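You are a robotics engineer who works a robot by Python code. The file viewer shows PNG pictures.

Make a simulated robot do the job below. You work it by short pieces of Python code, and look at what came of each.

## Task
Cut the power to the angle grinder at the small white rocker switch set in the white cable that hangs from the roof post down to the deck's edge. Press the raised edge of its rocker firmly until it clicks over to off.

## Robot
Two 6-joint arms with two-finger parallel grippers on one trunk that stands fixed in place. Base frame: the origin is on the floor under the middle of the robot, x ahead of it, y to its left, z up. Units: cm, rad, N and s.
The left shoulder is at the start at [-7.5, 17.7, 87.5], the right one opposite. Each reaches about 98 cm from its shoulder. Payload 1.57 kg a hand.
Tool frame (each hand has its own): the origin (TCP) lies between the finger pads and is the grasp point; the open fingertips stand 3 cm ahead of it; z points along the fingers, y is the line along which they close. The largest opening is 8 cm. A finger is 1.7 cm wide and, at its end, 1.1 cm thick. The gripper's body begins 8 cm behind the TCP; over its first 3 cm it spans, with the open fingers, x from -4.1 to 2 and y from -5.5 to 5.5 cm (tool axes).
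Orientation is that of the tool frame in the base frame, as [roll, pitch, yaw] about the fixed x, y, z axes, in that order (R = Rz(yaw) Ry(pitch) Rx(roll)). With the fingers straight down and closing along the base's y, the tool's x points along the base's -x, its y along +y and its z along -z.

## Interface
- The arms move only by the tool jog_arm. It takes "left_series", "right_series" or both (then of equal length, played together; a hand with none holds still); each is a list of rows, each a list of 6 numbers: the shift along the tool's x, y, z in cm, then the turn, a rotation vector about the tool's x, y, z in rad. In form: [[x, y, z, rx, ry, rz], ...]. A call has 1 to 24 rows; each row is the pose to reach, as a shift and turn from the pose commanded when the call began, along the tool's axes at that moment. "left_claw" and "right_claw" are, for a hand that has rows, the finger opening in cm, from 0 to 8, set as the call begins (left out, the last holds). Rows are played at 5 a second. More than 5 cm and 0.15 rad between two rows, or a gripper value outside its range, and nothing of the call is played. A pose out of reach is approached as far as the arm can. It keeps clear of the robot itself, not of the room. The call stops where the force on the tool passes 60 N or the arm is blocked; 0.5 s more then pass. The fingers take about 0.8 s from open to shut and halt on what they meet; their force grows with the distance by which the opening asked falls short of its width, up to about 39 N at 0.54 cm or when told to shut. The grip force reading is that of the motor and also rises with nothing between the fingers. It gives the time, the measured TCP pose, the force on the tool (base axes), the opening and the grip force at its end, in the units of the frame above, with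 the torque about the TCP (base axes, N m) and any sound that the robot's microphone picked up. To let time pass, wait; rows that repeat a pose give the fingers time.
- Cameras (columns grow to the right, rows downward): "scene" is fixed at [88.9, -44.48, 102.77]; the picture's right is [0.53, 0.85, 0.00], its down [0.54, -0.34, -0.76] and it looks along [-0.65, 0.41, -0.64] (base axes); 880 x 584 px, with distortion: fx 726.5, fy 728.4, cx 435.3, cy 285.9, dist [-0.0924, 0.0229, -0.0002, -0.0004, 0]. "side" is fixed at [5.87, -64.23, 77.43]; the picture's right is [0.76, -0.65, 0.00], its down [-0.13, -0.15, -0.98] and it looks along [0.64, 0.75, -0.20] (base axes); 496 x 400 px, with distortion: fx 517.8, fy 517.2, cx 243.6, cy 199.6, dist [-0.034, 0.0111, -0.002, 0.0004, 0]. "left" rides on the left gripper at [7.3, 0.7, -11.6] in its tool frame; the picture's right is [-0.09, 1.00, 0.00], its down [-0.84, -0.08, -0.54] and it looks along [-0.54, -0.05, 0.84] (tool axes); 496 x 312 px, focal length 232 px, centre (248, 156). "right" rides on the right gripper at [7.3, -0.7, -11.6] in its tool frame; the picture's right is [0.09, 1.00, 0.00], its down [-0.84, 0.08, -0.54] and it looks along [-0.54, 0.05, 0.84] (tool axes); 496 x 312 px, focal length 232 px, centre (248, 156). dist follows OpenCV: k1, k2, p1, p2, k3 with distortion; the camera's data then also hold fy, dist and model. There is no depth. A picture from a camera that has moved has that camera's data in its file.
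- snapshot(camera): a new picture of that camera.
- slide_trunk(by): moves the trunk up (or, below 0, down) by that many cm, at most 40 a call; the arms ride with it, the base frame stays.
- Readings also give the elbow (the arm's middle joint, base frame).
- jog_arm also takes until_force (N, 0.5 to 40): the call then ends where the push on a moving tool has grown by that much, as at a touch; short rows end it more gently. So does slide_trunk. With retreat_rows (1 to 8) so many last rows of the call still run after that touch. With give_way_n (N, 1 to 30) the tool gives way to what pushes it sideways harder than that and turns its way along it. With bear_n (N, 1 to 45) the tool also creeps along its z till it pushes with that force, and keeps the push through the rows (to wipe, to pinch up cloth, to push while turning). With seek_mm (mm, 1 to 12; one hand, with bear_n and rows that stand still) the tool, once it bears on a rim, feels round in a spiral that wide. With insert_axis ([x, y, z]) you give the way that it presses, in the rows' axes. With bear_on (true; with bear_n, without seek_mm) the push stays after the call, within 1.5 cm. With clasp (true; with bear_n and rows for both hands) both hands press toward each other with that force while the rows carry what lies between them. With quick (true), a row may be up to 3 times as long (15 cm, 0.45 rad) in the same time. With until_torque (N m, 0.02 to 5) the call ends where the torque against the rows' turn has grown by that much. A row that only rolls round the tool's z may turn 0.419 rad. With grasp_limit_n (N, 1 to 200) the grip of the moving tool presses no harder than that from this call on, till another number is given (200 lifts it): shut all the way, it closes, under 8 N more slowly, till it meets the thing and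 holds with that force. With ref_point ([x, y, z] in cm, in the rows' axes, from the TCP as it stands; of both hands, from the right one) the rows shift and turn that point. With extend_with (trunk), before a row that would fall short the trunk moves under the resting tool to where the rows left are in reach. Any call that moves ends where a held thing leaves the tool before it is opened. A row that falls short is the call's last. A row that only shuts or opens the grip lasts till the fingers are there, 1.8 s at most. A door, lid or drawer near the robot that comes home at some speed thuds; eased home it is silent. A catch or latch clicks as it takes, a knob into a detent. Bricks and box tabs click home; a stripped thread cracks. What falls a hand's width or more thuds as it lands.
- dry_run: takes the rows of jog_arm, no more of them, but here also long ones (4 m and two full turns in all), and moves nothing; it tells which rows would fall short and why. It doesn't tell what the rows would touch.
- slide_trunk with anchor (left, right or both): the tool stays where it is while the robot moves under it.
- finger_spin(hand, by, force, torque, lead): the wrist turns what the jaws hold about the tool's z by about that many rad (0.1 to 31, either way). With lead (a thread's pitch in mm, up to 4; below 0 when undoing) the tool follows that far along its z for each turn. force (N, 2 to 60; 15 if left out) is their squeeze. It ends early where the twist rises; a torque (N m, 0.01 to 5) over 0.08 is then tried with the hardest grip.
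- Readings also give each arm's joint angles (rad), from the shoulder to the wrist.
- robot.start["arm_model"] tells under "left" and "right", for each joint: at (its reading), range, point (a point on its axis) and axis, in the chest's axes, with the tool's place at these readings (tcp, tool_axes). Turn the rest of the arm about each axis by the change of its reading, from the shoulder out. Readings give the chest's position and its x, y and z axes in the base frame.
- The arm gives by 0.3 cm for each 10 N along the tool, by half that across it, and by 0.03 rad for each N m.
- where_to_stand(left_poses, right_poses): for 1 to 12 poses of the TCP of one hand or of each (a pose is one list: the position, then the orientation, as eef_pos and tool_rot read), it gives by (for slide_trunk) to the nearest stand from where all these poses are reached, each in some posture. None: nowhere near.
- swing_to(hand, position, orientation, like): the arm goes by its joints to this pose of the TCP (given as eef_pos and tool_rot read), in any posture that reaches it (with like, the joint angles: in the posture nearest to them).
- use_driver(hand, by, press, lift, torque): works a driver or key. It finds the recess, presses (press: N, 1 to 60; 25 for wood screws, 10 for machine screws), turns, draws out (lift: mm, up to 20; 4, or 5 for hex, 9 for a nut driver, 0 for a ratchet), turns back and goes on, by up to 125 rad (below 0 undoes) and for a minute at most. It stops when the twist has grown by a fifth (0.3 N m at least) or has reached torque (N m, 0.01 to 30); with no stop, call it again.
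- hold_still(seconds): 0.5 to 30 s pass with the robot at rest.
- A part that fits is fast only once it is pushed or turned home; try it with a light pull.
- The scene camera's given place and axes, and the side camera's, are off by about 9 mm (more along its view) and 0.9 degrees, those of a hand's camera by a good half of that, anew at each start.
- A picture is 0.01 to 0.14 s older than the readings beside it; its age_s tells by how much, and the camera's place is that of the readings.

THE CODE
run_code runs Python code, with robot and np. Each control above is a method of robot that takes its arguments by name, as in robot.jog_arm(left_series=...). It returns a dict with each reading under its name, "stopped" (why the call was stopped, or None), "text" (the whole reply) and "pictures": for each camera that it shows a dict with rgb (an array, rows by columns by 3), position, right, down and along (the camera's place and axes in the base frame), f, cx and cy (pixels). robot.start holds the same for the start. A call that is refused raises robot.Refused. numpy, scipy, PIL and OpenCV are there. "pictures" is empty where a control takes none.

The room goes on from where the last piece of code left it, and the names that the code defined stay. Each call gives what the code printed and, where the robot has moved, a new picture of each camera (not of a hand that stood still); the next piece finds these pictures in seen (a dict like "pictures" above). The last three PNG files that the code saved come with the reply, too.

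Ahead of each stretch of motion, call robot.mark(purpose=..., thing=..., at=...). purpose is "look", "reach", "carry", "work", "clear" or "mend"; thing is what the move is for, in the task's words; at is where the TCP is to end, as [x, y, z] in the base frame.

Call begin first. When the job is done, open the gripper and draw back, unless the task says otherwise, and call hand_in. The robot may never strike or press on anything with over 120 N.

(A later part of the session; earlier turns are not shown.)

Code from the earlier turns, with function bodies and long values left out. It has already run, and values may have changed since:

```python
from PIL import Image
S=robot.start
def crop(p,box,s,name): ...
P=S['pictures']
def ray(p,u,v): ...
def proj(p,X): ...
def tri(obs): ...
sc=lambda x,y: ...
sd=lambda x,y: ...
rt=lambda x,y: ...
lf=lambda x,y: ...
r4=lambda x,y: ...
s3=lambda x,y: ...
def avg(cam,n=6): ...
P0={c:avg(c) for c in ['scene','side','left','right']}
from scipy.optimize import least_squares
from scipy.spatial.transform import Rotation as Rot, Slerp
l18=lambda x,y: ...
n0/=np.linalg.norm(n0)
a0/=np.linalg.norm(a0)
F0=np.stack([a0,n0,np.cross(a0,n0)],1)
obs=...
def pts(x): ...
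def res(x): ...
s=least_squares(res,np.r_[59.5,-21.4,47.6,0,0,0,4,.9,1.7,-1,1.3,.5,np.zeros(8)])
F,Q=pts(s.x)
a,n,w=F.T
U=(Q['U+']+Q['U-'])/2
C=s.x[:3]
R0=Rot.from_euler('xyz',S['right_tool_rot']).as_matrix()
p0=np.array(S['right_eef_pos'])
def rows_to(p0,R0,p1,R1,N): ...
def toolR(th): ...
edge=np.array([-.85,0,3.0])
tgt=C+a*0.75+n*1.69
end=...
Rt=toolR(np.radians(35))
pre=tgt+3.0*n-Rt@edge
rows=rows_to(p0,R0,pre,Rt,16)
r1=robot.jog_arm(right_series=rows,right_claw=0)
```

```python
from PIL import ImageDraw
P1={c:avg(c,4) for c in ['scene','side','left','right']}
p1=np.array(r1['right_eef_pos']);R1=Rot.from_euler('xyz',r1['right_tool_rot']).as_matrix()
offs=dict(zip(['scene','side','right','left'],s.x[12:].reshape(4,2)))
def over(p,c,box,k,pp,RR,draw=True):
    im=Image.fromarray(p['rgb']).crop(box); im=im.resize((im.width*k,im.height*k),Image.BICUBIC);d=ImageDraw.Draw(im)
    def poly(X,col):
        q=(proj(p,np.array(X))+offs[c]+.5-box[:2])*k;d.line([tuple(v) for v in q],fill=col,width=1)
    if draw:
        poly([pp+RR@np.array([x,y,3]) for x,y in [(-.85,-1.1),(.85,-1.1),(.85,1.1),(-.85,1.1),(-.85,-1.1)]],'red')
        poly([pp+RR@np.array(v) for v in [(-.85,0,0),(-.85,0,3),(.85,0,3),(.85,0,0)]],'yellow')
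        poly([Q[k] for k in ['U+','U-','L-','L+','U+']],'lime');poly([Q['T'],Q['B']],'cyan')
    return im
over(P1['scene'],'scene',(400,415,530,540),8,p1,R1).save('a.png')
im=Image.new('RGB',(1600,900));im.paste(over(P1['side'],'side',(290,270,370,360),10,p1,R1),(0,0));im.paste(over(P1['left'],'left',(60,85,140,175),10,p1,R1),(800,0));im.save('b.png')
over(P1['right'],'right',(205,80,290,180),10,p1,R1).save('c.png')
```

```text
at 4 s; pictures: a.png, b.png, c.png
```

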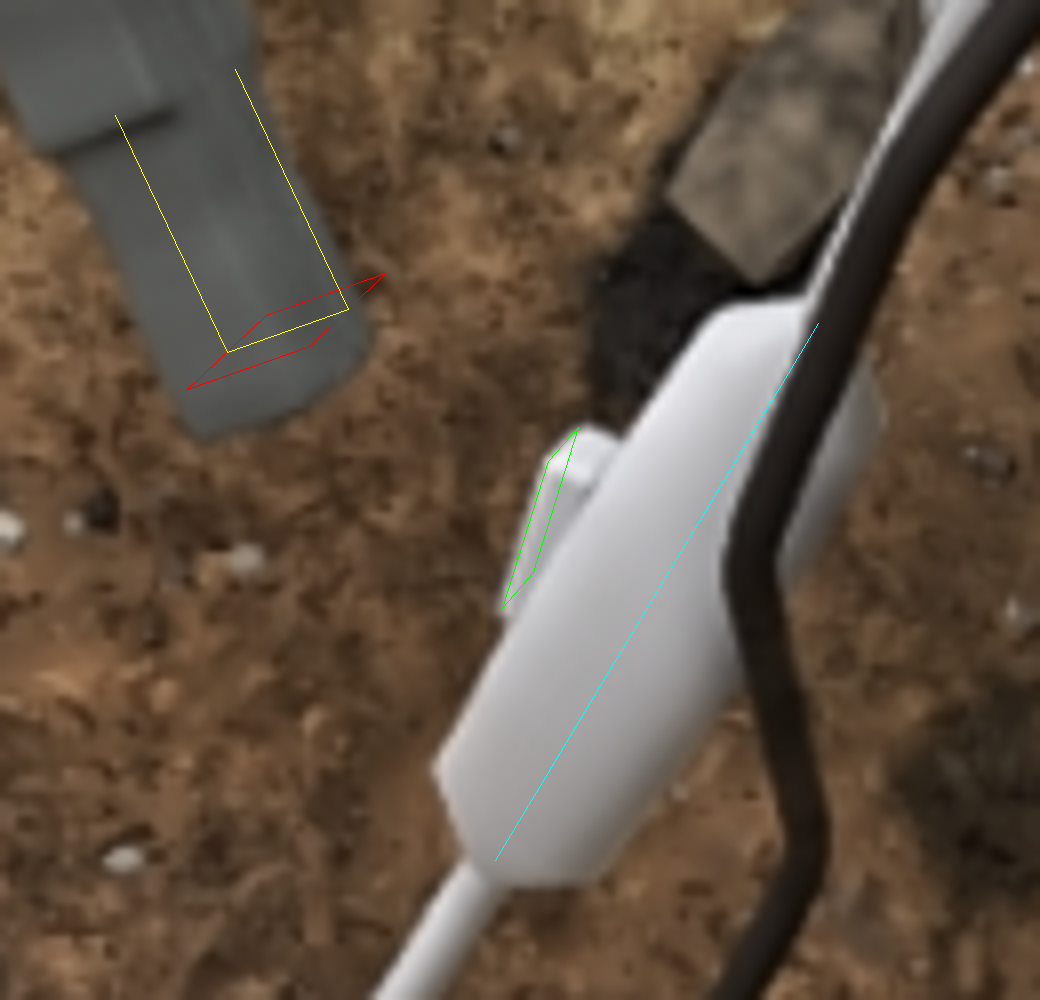

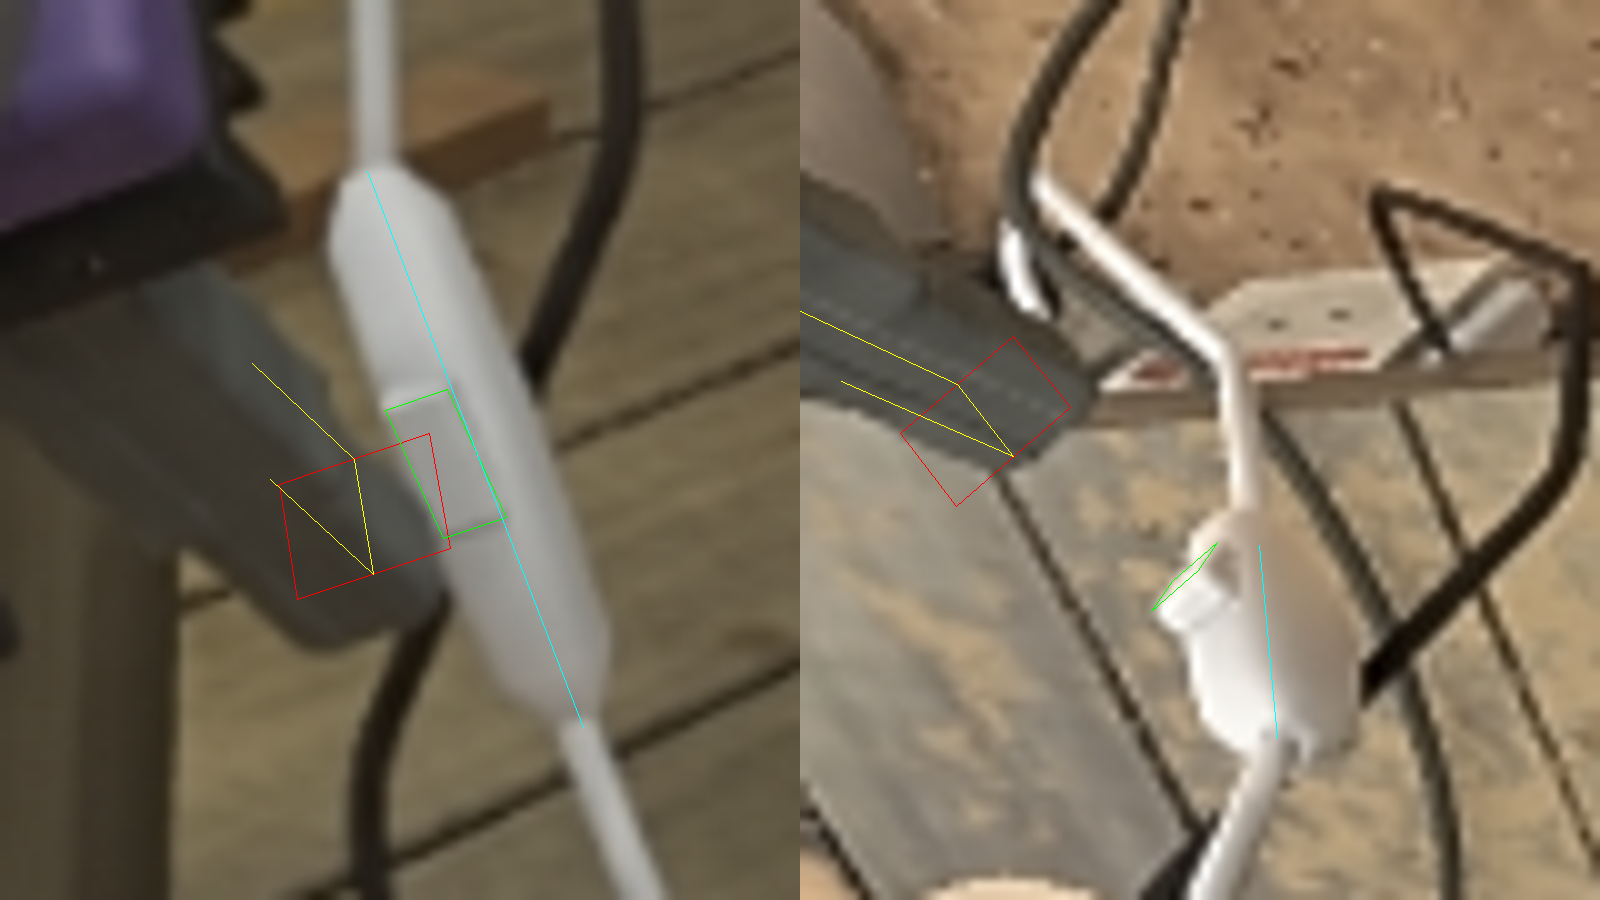

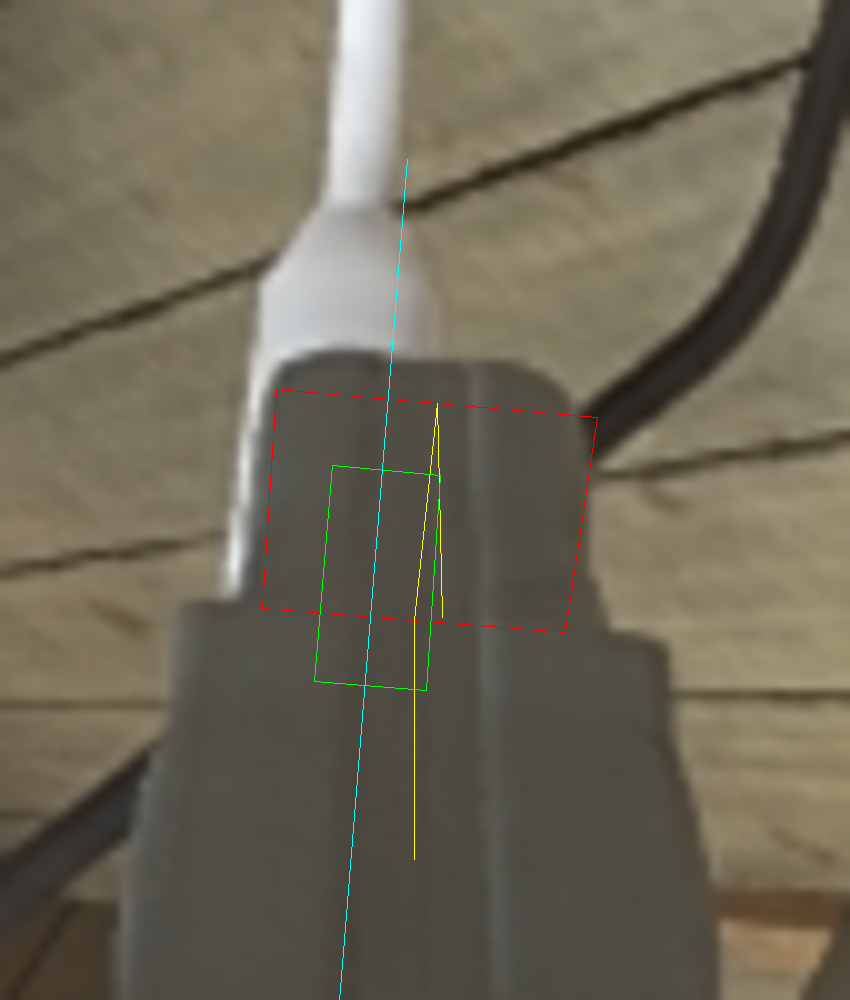

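```python
tipc=p1+R1@np.array([0,0,3.])
tipobs={'scene':(tipc,[0.1,6.75]),'side':(p1+R1@np.array([.85,0,3.]),[.7,6.2]),'left':(p1+R1@edge,[4.3,-2.3]),'right':(p1+R1@np.array([.85,0,3.]),[-1.0,-4.2])}
tipuv={c:(X,proj(P1[c],X)[0]+offs[c]+d) for c,(X,d) in tipobs.items()}
cams=['scene','side','right','left']
def adj(p,e):
    q=dict(p);M=np.stack([p['right'],p['down'],p['along']],1)
    q['position']=np.array(p['position'])+M@e[:3];M=M@Rot.from_rotvec(e[3:]).as_matrix()
    q['right'],q['down'],q['along']=M.T;return q
def res2(x):
    F,Q=pts(x);r=[]
    for i,c in enumerate(cams):
        e=x[12+6*i:18+6*i]
        for k,(p,u,v) in obs[c].items():
            r+=list((proj(adj(p,e),Q[k])[0]-[u,v])/(1.5 if k in 'TB' else .5))
        X,uv=tipuv[c];r+=list((proj(adj(P1[c],e),X)[0]-uv)/.7)
        k=1 if i<2 else .55
        r+=list(e[:3]/(.6*k))+list(e[3:]/(.01*k))
        if c=='right':
            r+=list((proj(adj(P1[c],e),Q['B'])[0]-[205+35.8-.5,80+20.8-.5])/[.7,2])
    return np.array(r)
s2=least_squares(res2,np.r_[s.x[:12],np.zeros(24)])
F,Q=pts(s2.x);E=dict(zip(cams,s2.x[12:].reshape(4,6)))
print(s2.x[:12].round(2),s2.cost);print(s2.x[12:].reshape(4,6).round(3));print(F.T.round(3));print(res2(s2.x).round(1))
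print('sd',np.sqrt(np.diag(np.linalg.inv(s2.jac.T@s2.jac)))[:12].round(2))
a,n,w=F.T;C=s2.x[:3]
print('edge in switch frame',F.T@(p1+R1@edge-C))
offs={c:np.zeros(2) for c in cams}
def show(PP,pp,RR,draw=True):
    A={c:adj(PP[c],E[c]) for c in cams}
    over(A['scene'],'scene',(400,415,530,540),8,pp,RR,draw).save('a.png')
    im=Image.new('RGB',(1600,900));im.paste(over(A['side'],'side',(290,270,370,360),10,pp,RR,draw),(0,0));im.paste(over(A['left'],'left',(60,85,140,175),10,pp,RR,draw),(800,0));im.save('b.png')
    over(A['right'],'right',(205,80,290,180),10,pp,RR,draw).save('c.png')
show(P1,p1,R1)
```

```text
[ 5.959e+01 -2.129e+01  4.791e+01 -0.000e+00  1.000e-02  4.000e-02
  4.020e+00  9.500e-01  1.710e+00 -9.400e-01  1.330e+00  4.700e-01] 8.50792215617135
[[-0.086  0.103  0.25  -0.    -0.001 -0.001]
 [-0.036 -0.251 -0.007  0.003  0.001 -0.   ]
 [ 0.097  0.231 -0.199 -0.004  0.007 -0.002]
 [-0.277  0.317 -0.237 -0.003 -0.005 -0.002]]
[[-0.014  0.503  0.864]
 [-0.888 -0.404  0.221]
 [ 0.46  -0.764  0.452]]
[-0.1  0.2  0.6 -0.7  0.4 -0.4 -0.6  0.4 -0.2  0.1  0.4  0.1 -0.1  0.2
  0.4 -0.  -0.1 -0.1 -0.4 -0.1  0.4  0.7  0.7  0.3 -0.3 -0.6 -0.3 -0.
  0.2  0.3 -0.4 -0.3 -0.1 -0.4 -0.   0.3  0.1 -0.   0.4 -0.5  0.1 -0.2
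 -0.2  0.2 -0.3  0.2  0.7 -0.   0.4  0.2 -0.3 -0.   0.3  0.7 -0.6 -0.8
  1.3 -0.3 -0.  -0.3  0.   0.4 -1.2  0.3  1.4 -0.3 -0.6  0.3 -0.8  1.
 -0.7 -0.5 -0.8 -0.4]
sd [0.1  0.08 0.1  0.02 0.02 0.03 0.08 0.09 0.09 0.09 0.1  0.02]
edge in switch frame [-0.10379612  4.28245864 -0.5558161 ]
at 4 s; pictures: a.png, b.png, c.png
```

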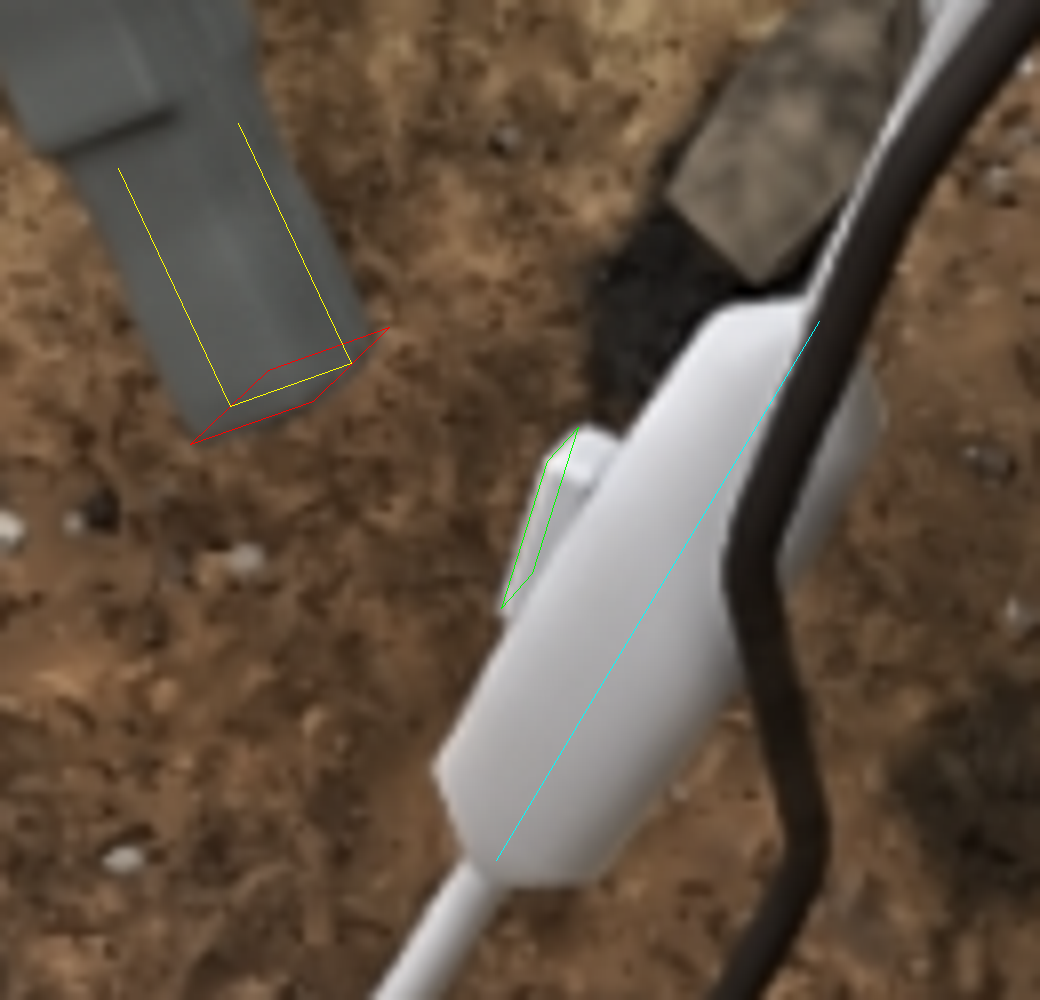

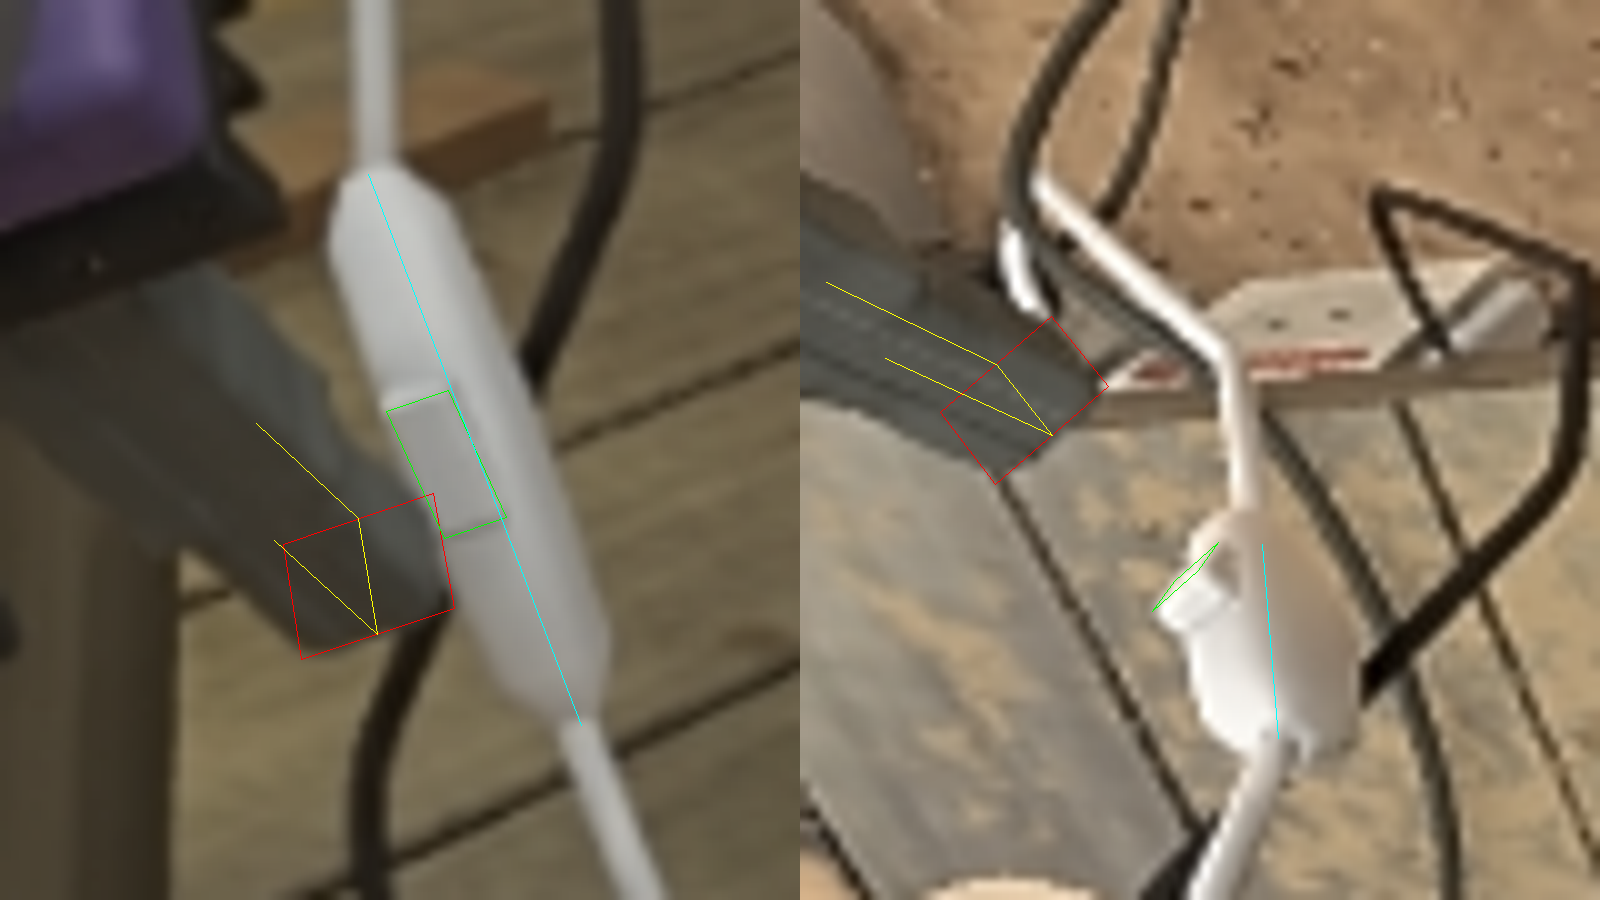

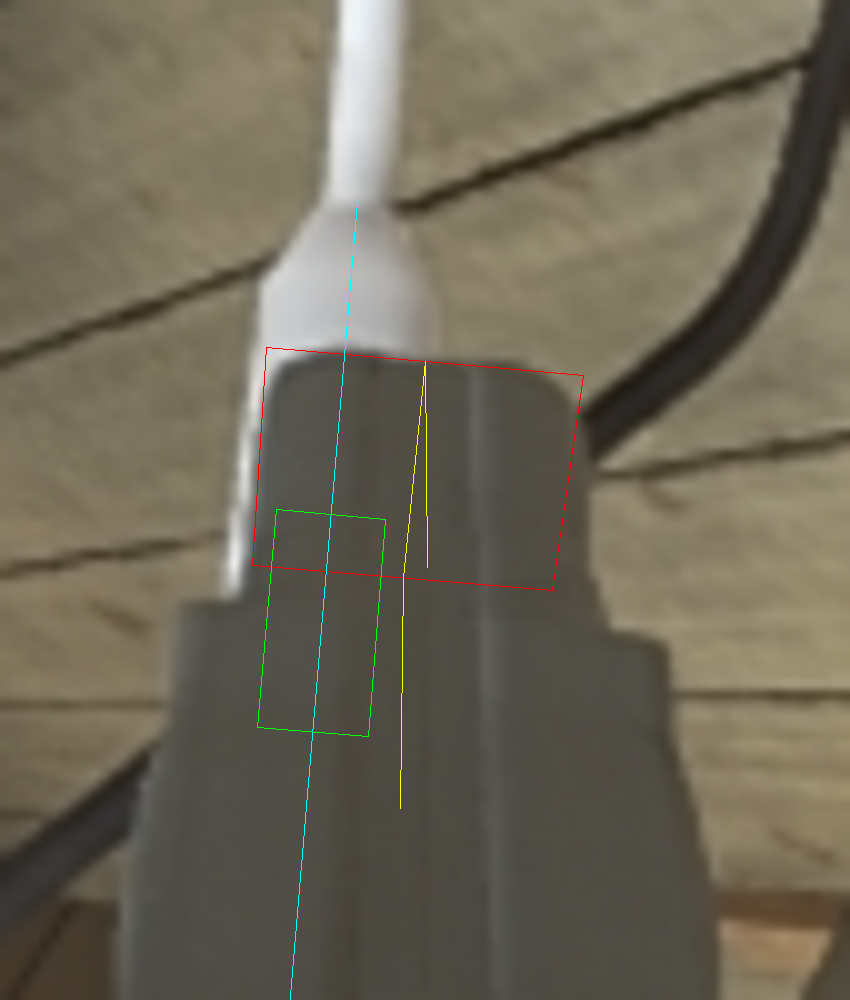

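```python
e1=p1+R1@edge
way=[(.15,3.85,-.40),(.5,3.2,-.18),(.73,2.6,-.03),(.78,2.15,0),(.78,1.85,0)]+[(.78,v,0) for v in np.arange(1.69,.8,-.12)]
rows=[list(np.r_[Rt.T@(C+F@np.array(q)-e1),0,0,0]) for q in way]
robot.mark(purpose="work",thing="press the raised edge of the white switch's rocker",at=[float(v) for v in C+F@np.array([.78,1.3,0])-R1@edge])
r2=robot.jog_arm(right_series=rows,until_force=14)
print(r2['text'])
def pose(r): return np.array(r['right_eef_pos']),Rot.from_euler('xyz',r['right_tool_rot']).as_matrix()
p2,R2=pose(r2);print('edge',F.T@(p2+R2@edge-C),'force',F.T@np.array(r2['right_ft_force']))
P2={c:avg(c,1) for c in cams};show(P2,p2,R2)
```

```text
t: 6.9
left_eef_pos: [49.43, 3.59, 68.58]
left_tool_rot: [-3.141, 0.0, 3.141]
left_ft_force: [0.1, -0.1, 0.4]
left_moment: [0.01, 0.01, -0.01]
left_grip_width: 8.0
left_gripper_force: 0.0
left_joint angles: [-0.251, 0.579, 0.0, 2.044, -0.049, 1.379, 0.255]
left_elbow: [15.95, 12.89, 111.99]
right_eef_pos: [55.55, -22.05, 50.68]
right_tool_rot: [-2.552, 0.613, -2.233]
right_ft_force: [-1.5, -0.1, -0.1]
right_moment: [-0.01, 0.02, -0.02]
right_grip_width: 0.0
right_gripper_force: 21.2
right_joint angles: [0.103, 1.037, 0.0, 2.786, 0.23, 0.567, -0.953]
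right_elbow: [24.59, -20.65, 98.48]
right joints allow a turn about the tool's z of: [3.84, -1.92]
trunk travel left (down, up): [-15.6, 17.2]
chest position: [-10.41, -0.04, 87.99]
chest axes: [[0.9806, 0.0, -0.196], [0.0, 1.0, 0.0], [0.196, 0.0, 0.9806]]
heard: click
stopped in row 13 (right hand): the force on the tool changed by as much as was asked; the commanded pose now lies on the row's line, as far along as the tool got
edge [ 1.01701613  1.56652344 -0.01991505] force [-0.11504005  1.34979356 -0.65941121]
at 7 s; pictures: scene, right, side, a.png, b.png, c.png
```

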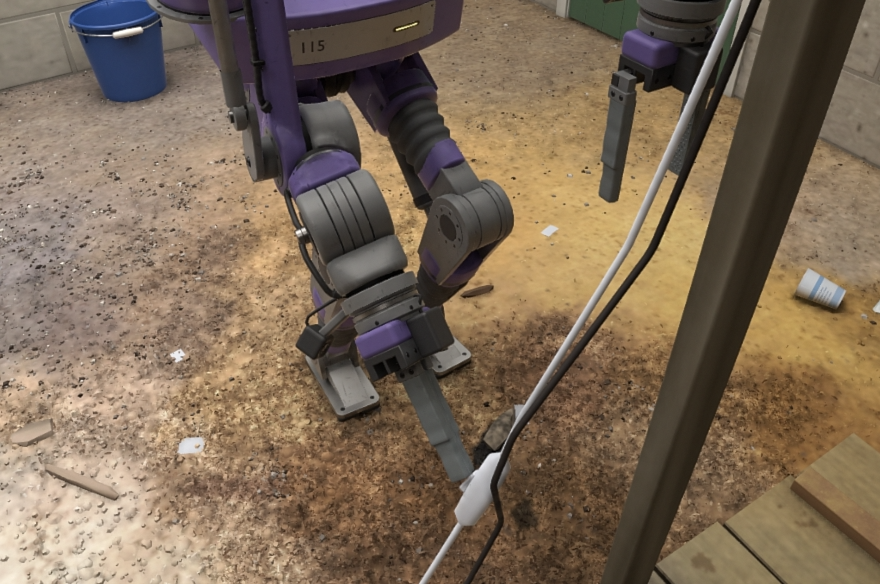

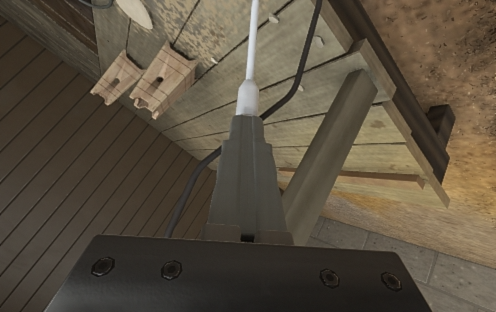

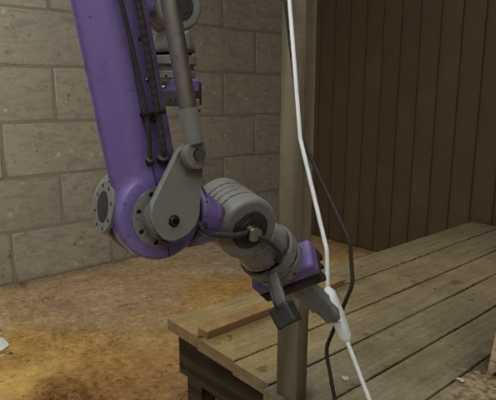

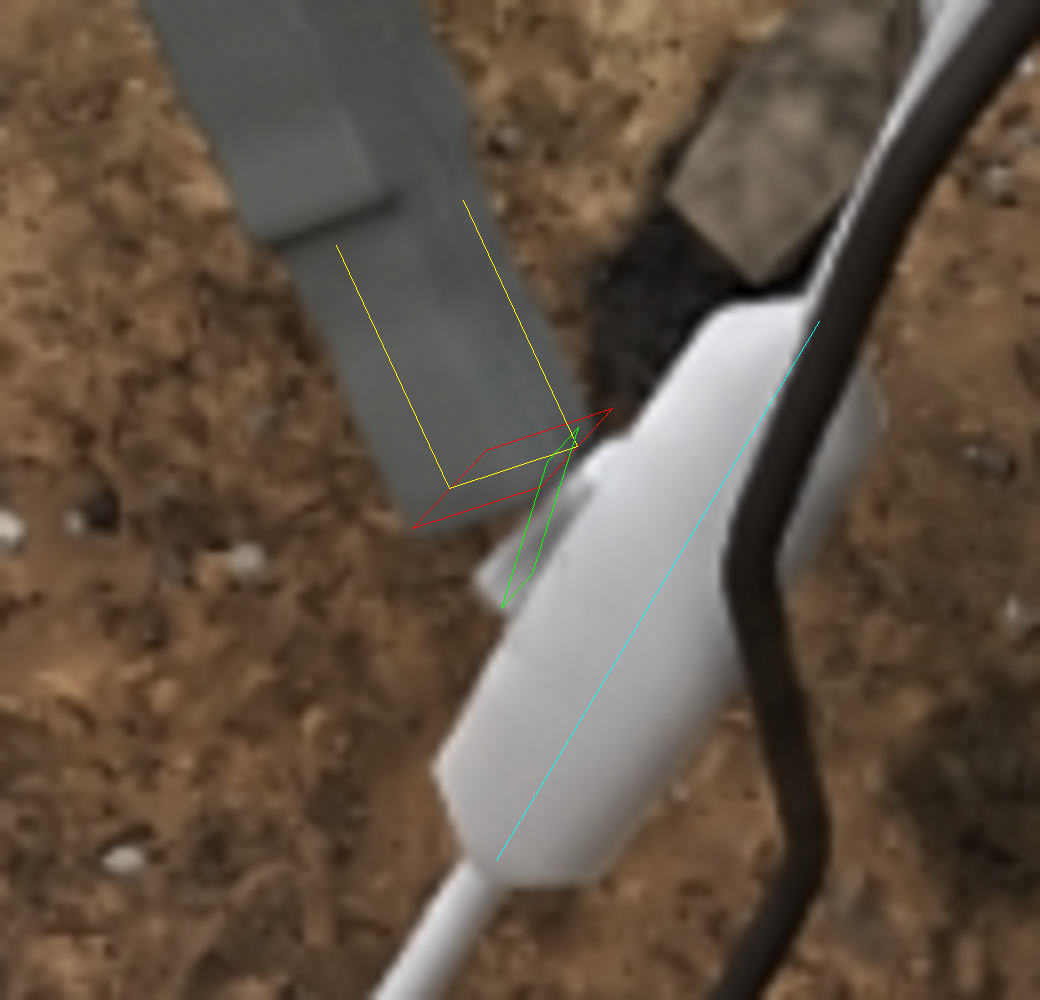

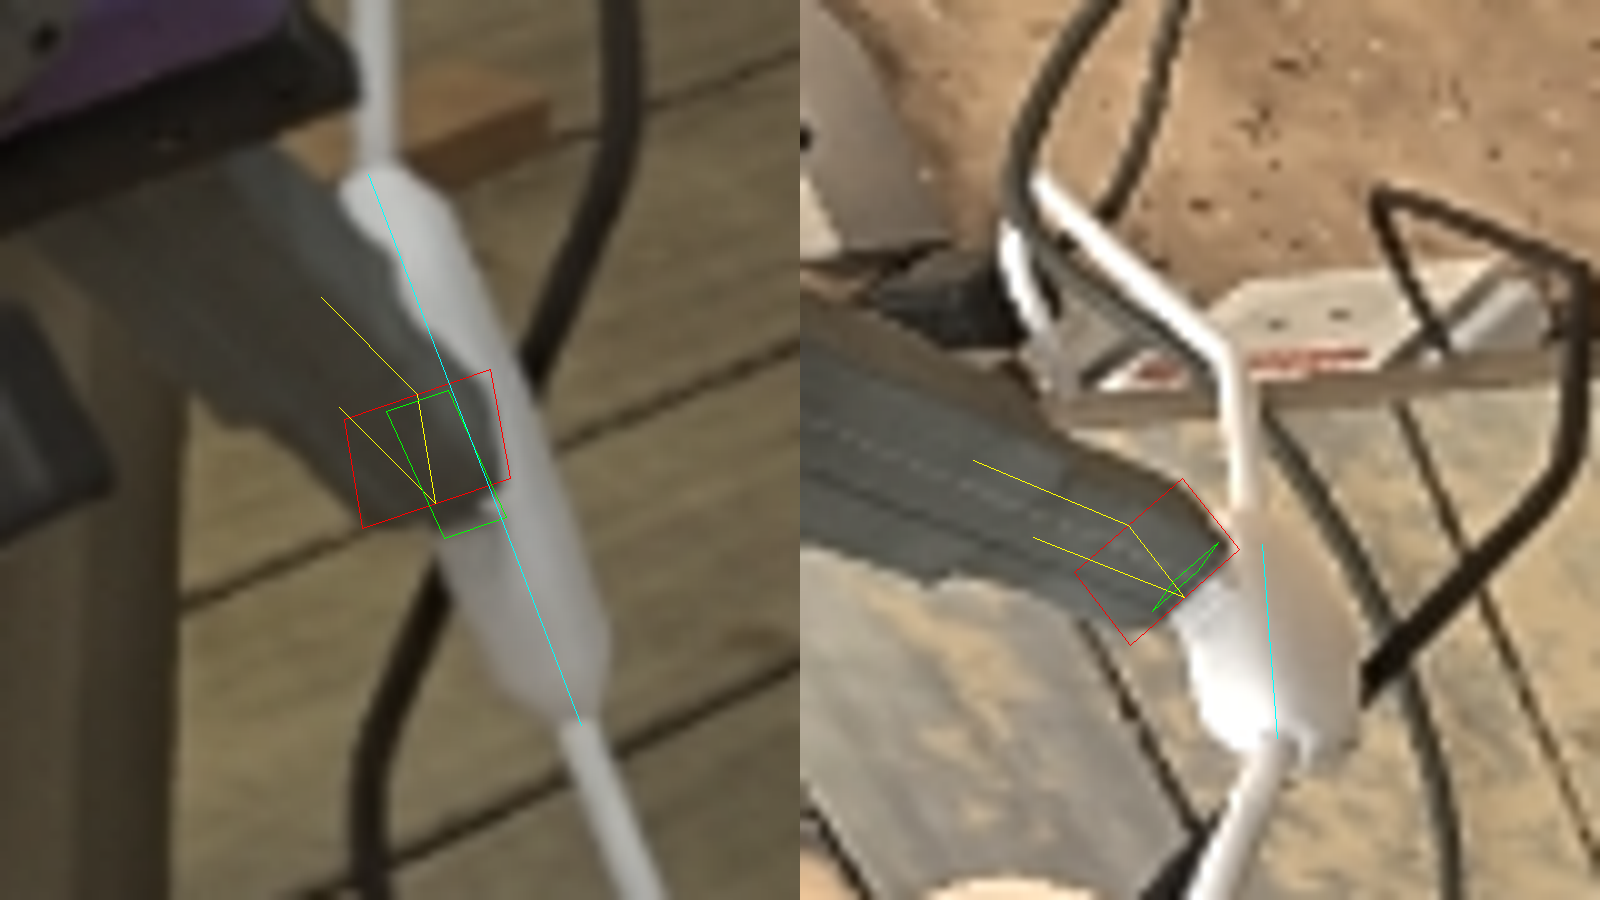

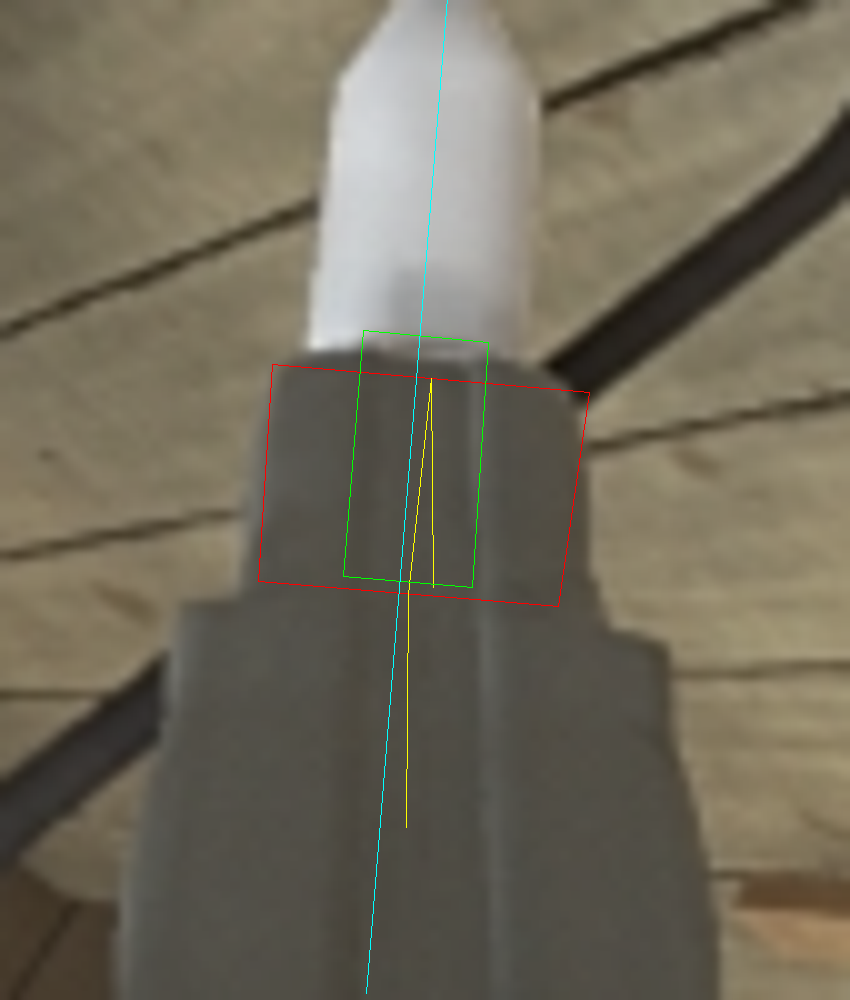

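```python
d=-R2[:,2]*14+n*2.0
rows=rows_to(p2,Rt,p2+d,Rt,8)
t=robot.dry_run(right_series=rows)['text'];print(t)
if 'every row' in t:
    robot.mark(purpose="clear",thing="the white rocker switch",at=[float(v) for v in p2+d])
    r3=robot.jog_arm(right_series=rows,right_claw=8);print(r3['text'])
    P3={c:avg(c,3) for c in cams}
    for c,box,k,name in [('scene',(440,435,530,540),8,'a.png'),('side',(310,275,365,355),10,'b.png')]:
        ims=[over(PP[c],c,box,k,None,None,False) for PP in (P0,P3)]
        im=Image.new('RGB',(2*ims[0].width,ims[0].height));im.paste(ims[0],(0,0));im.paste(ims[1],(ims[0].width,0));im.save(name)
```

```text
right hand would fall short: row 5, 6, 7, 8 (row 5: joint 3 at its end (1 is at the shoulder); short by 1.7 cm and 0.0 rad; the last pose is in reach with the trunk moved by -5.0 cm; with extend_with the robot looks for a place from which the rows are in reach)
at 7 s; pictures: scene, side
```

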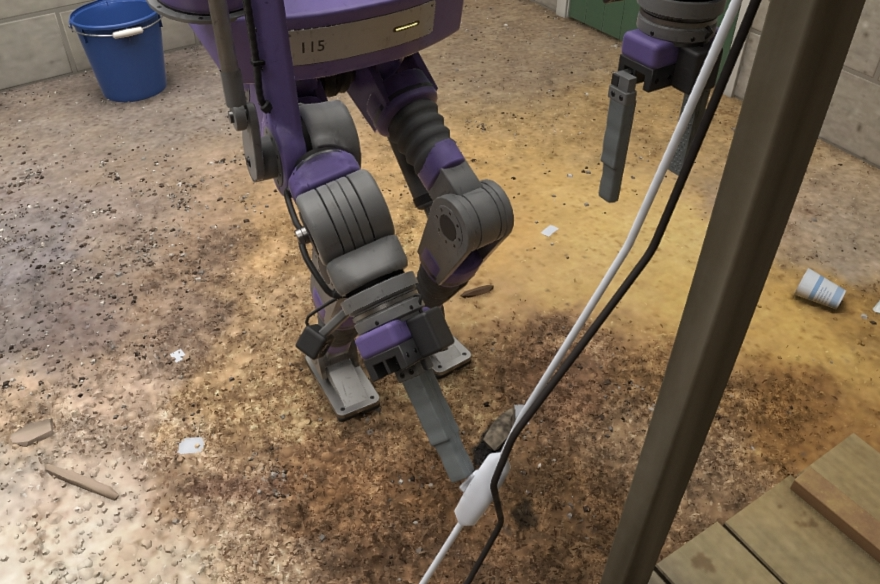

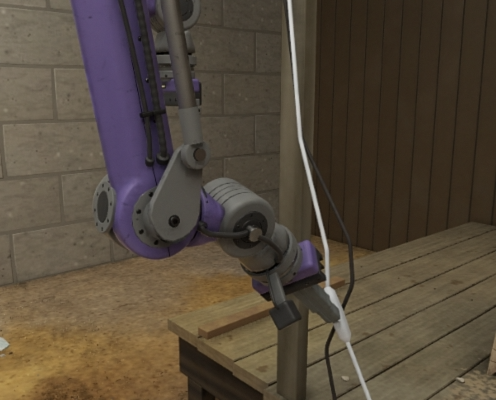

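```python
p3=p2+0.6*(p0-p2);R3=Rt@Rot.from_rotvec(0.6*Rot.from_matrix(Rt.T@R0).as_rotvec()).as_matrix()
rows=rows_to(p2,Rt,p3,R3,10)
for q in rows[:4]:
    RR=Rt@Rot.from_rotvec(q[3:]).as_matrix();print((F.T@(p2+Rt@q[:3]+RR@edge-C)).round(2))
t=robot.dry_run(right_series=rows)['text'];print(t)
if 'every row' in t:
    robot.mark(purpose="clear",thing="the white rocker switch",at=[float(v) for v in p3])
    r3=robot.jog_arm(right_series=rows,right_claw=8);print(r3['text'])
    P3={c:avg(c,3) for c in cams}
    for c,box,k,name in [('scene',(440,435,530,540),8,'a.png'),('side',(310,275,365,355),10,'b.png')]:
        ims=[over(PP[c],c,box,k,None,None,False) for PP in (P0,P3)]
        im=Image.new('RGB',(2*ims[0].width,ims[0].height));im.paste(ims[0],(0,0));im.paste(ims[1],(ims[0].width,0));im.save(name)
```

```text
[1.21 2.04 0.07]
[1.69 3.33 0.31]
[2.39 5.25 0.64]
[3.25 7.6  1.04]
every row is in reach
t: 9.2
left_eef_pos: [49.43, 3.59, 68.58]
left_tool_rot: [-3.141, 0.0, 3.141]
left_ft_force: [-0.1, 0.2, -0.2]
left_moment: [-0.01, -0.01, 0.01]
left_grip_width: 8.0
left_gripper_force: 0.0
left_joint angles: [-0.251, 0.579, 0.0, 2.044, -0.049, 1.379, 0.255]
left_elbow: [15.8, 12.94, 112.0]
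right_eef_pos: [42.37, -27.49, 62.19]
right_tool_rot: [-2.988, 0.308, -2.85]
right_ft_force: [0.2, 0.5, -0.2]
right_moment: [0.0, 0.03, -0.01]
right_grip_width: 7.95
right_gripper_force: 0.1
right_joint angles: [0.197, 0.483, 0.0, 2.56, 0.047, 1.035, -0.473]
right_elbow: [14.1, -20.61, 114.29]
right joints allow a turn about the tool's z of: [3.491, -2.443]
trunk travel left (down, up): [-15.6, 17.2]
chest position: [-10.41, -0.03, 87.99]
chest axes: [[0.9806, 0.0, -0.196], [0.0, 1.0, -0.0001], [0.196, 0.0001, 0.9806]]
at 9 s; pictures: scene, right, side, a.png, b.png
```

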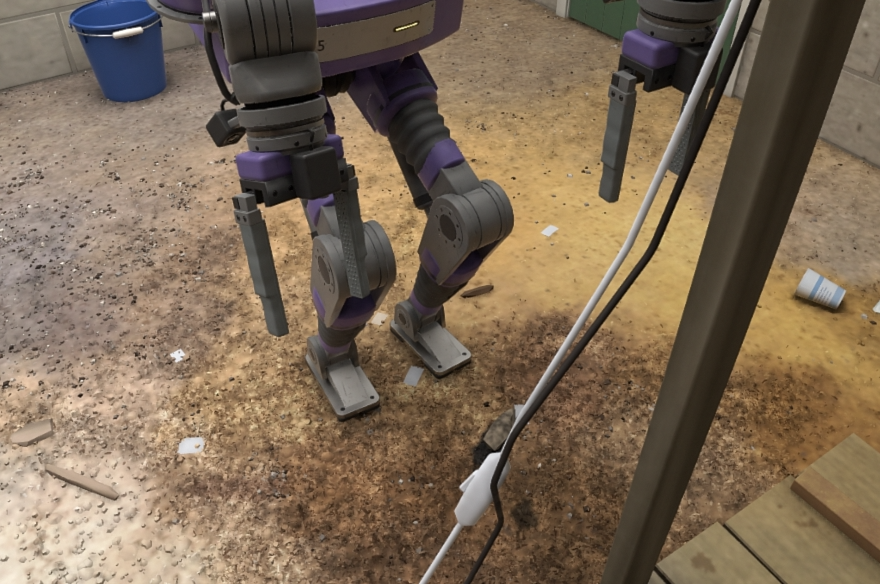

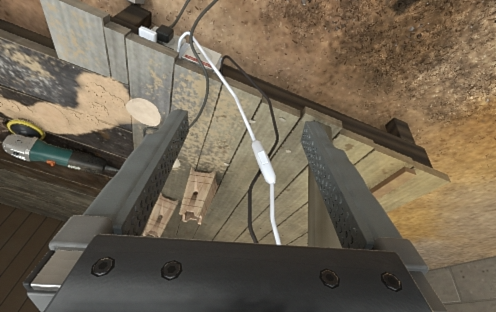

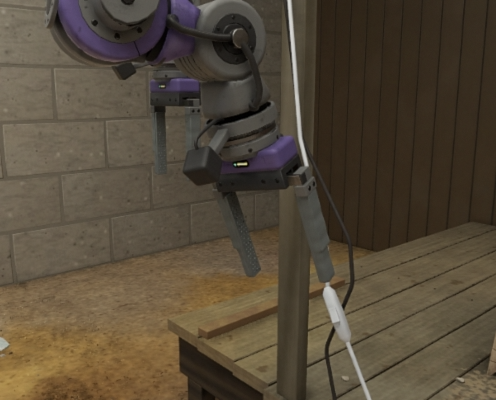

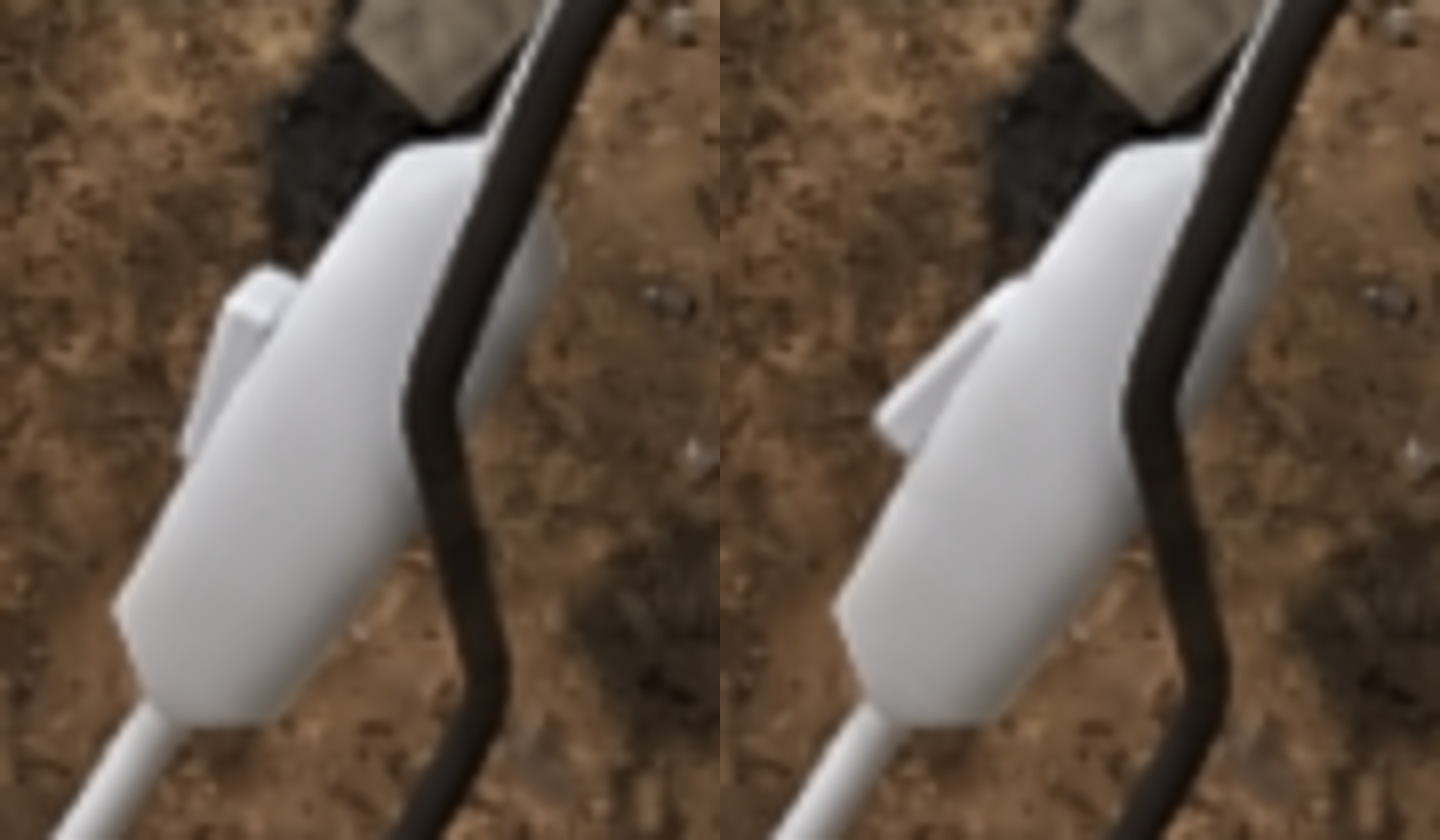

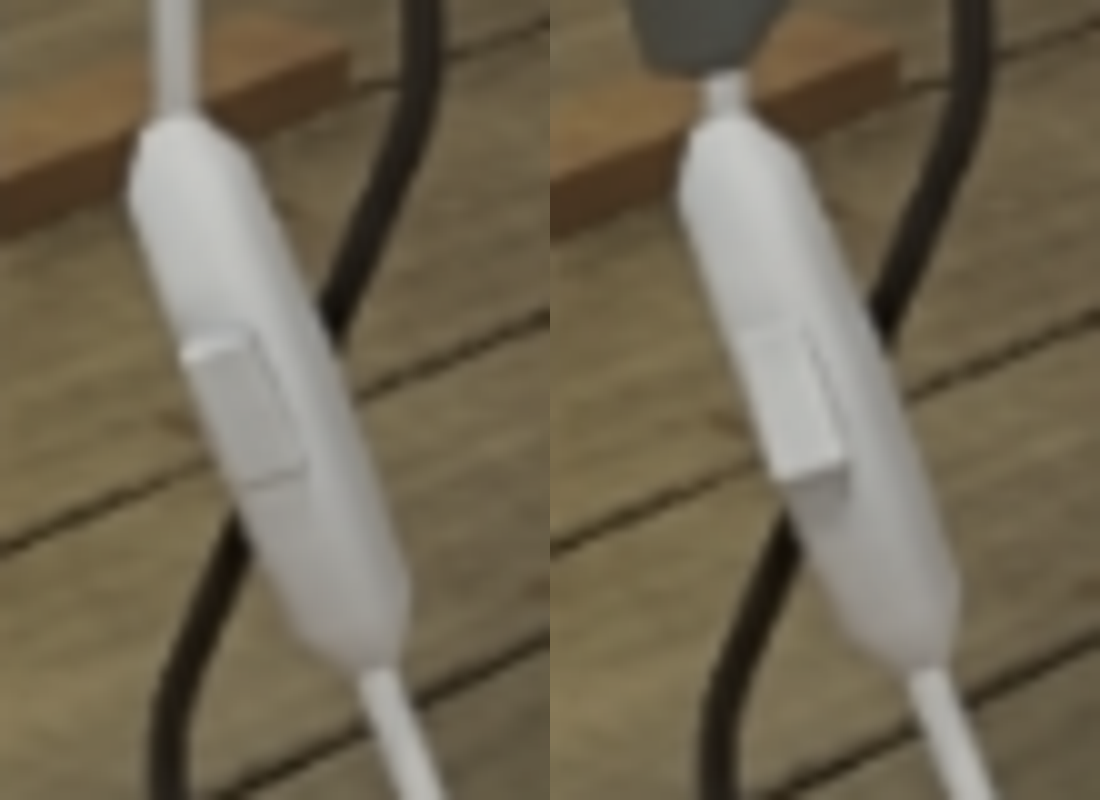

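Request:
hand_in()

```text
Handed in.
```

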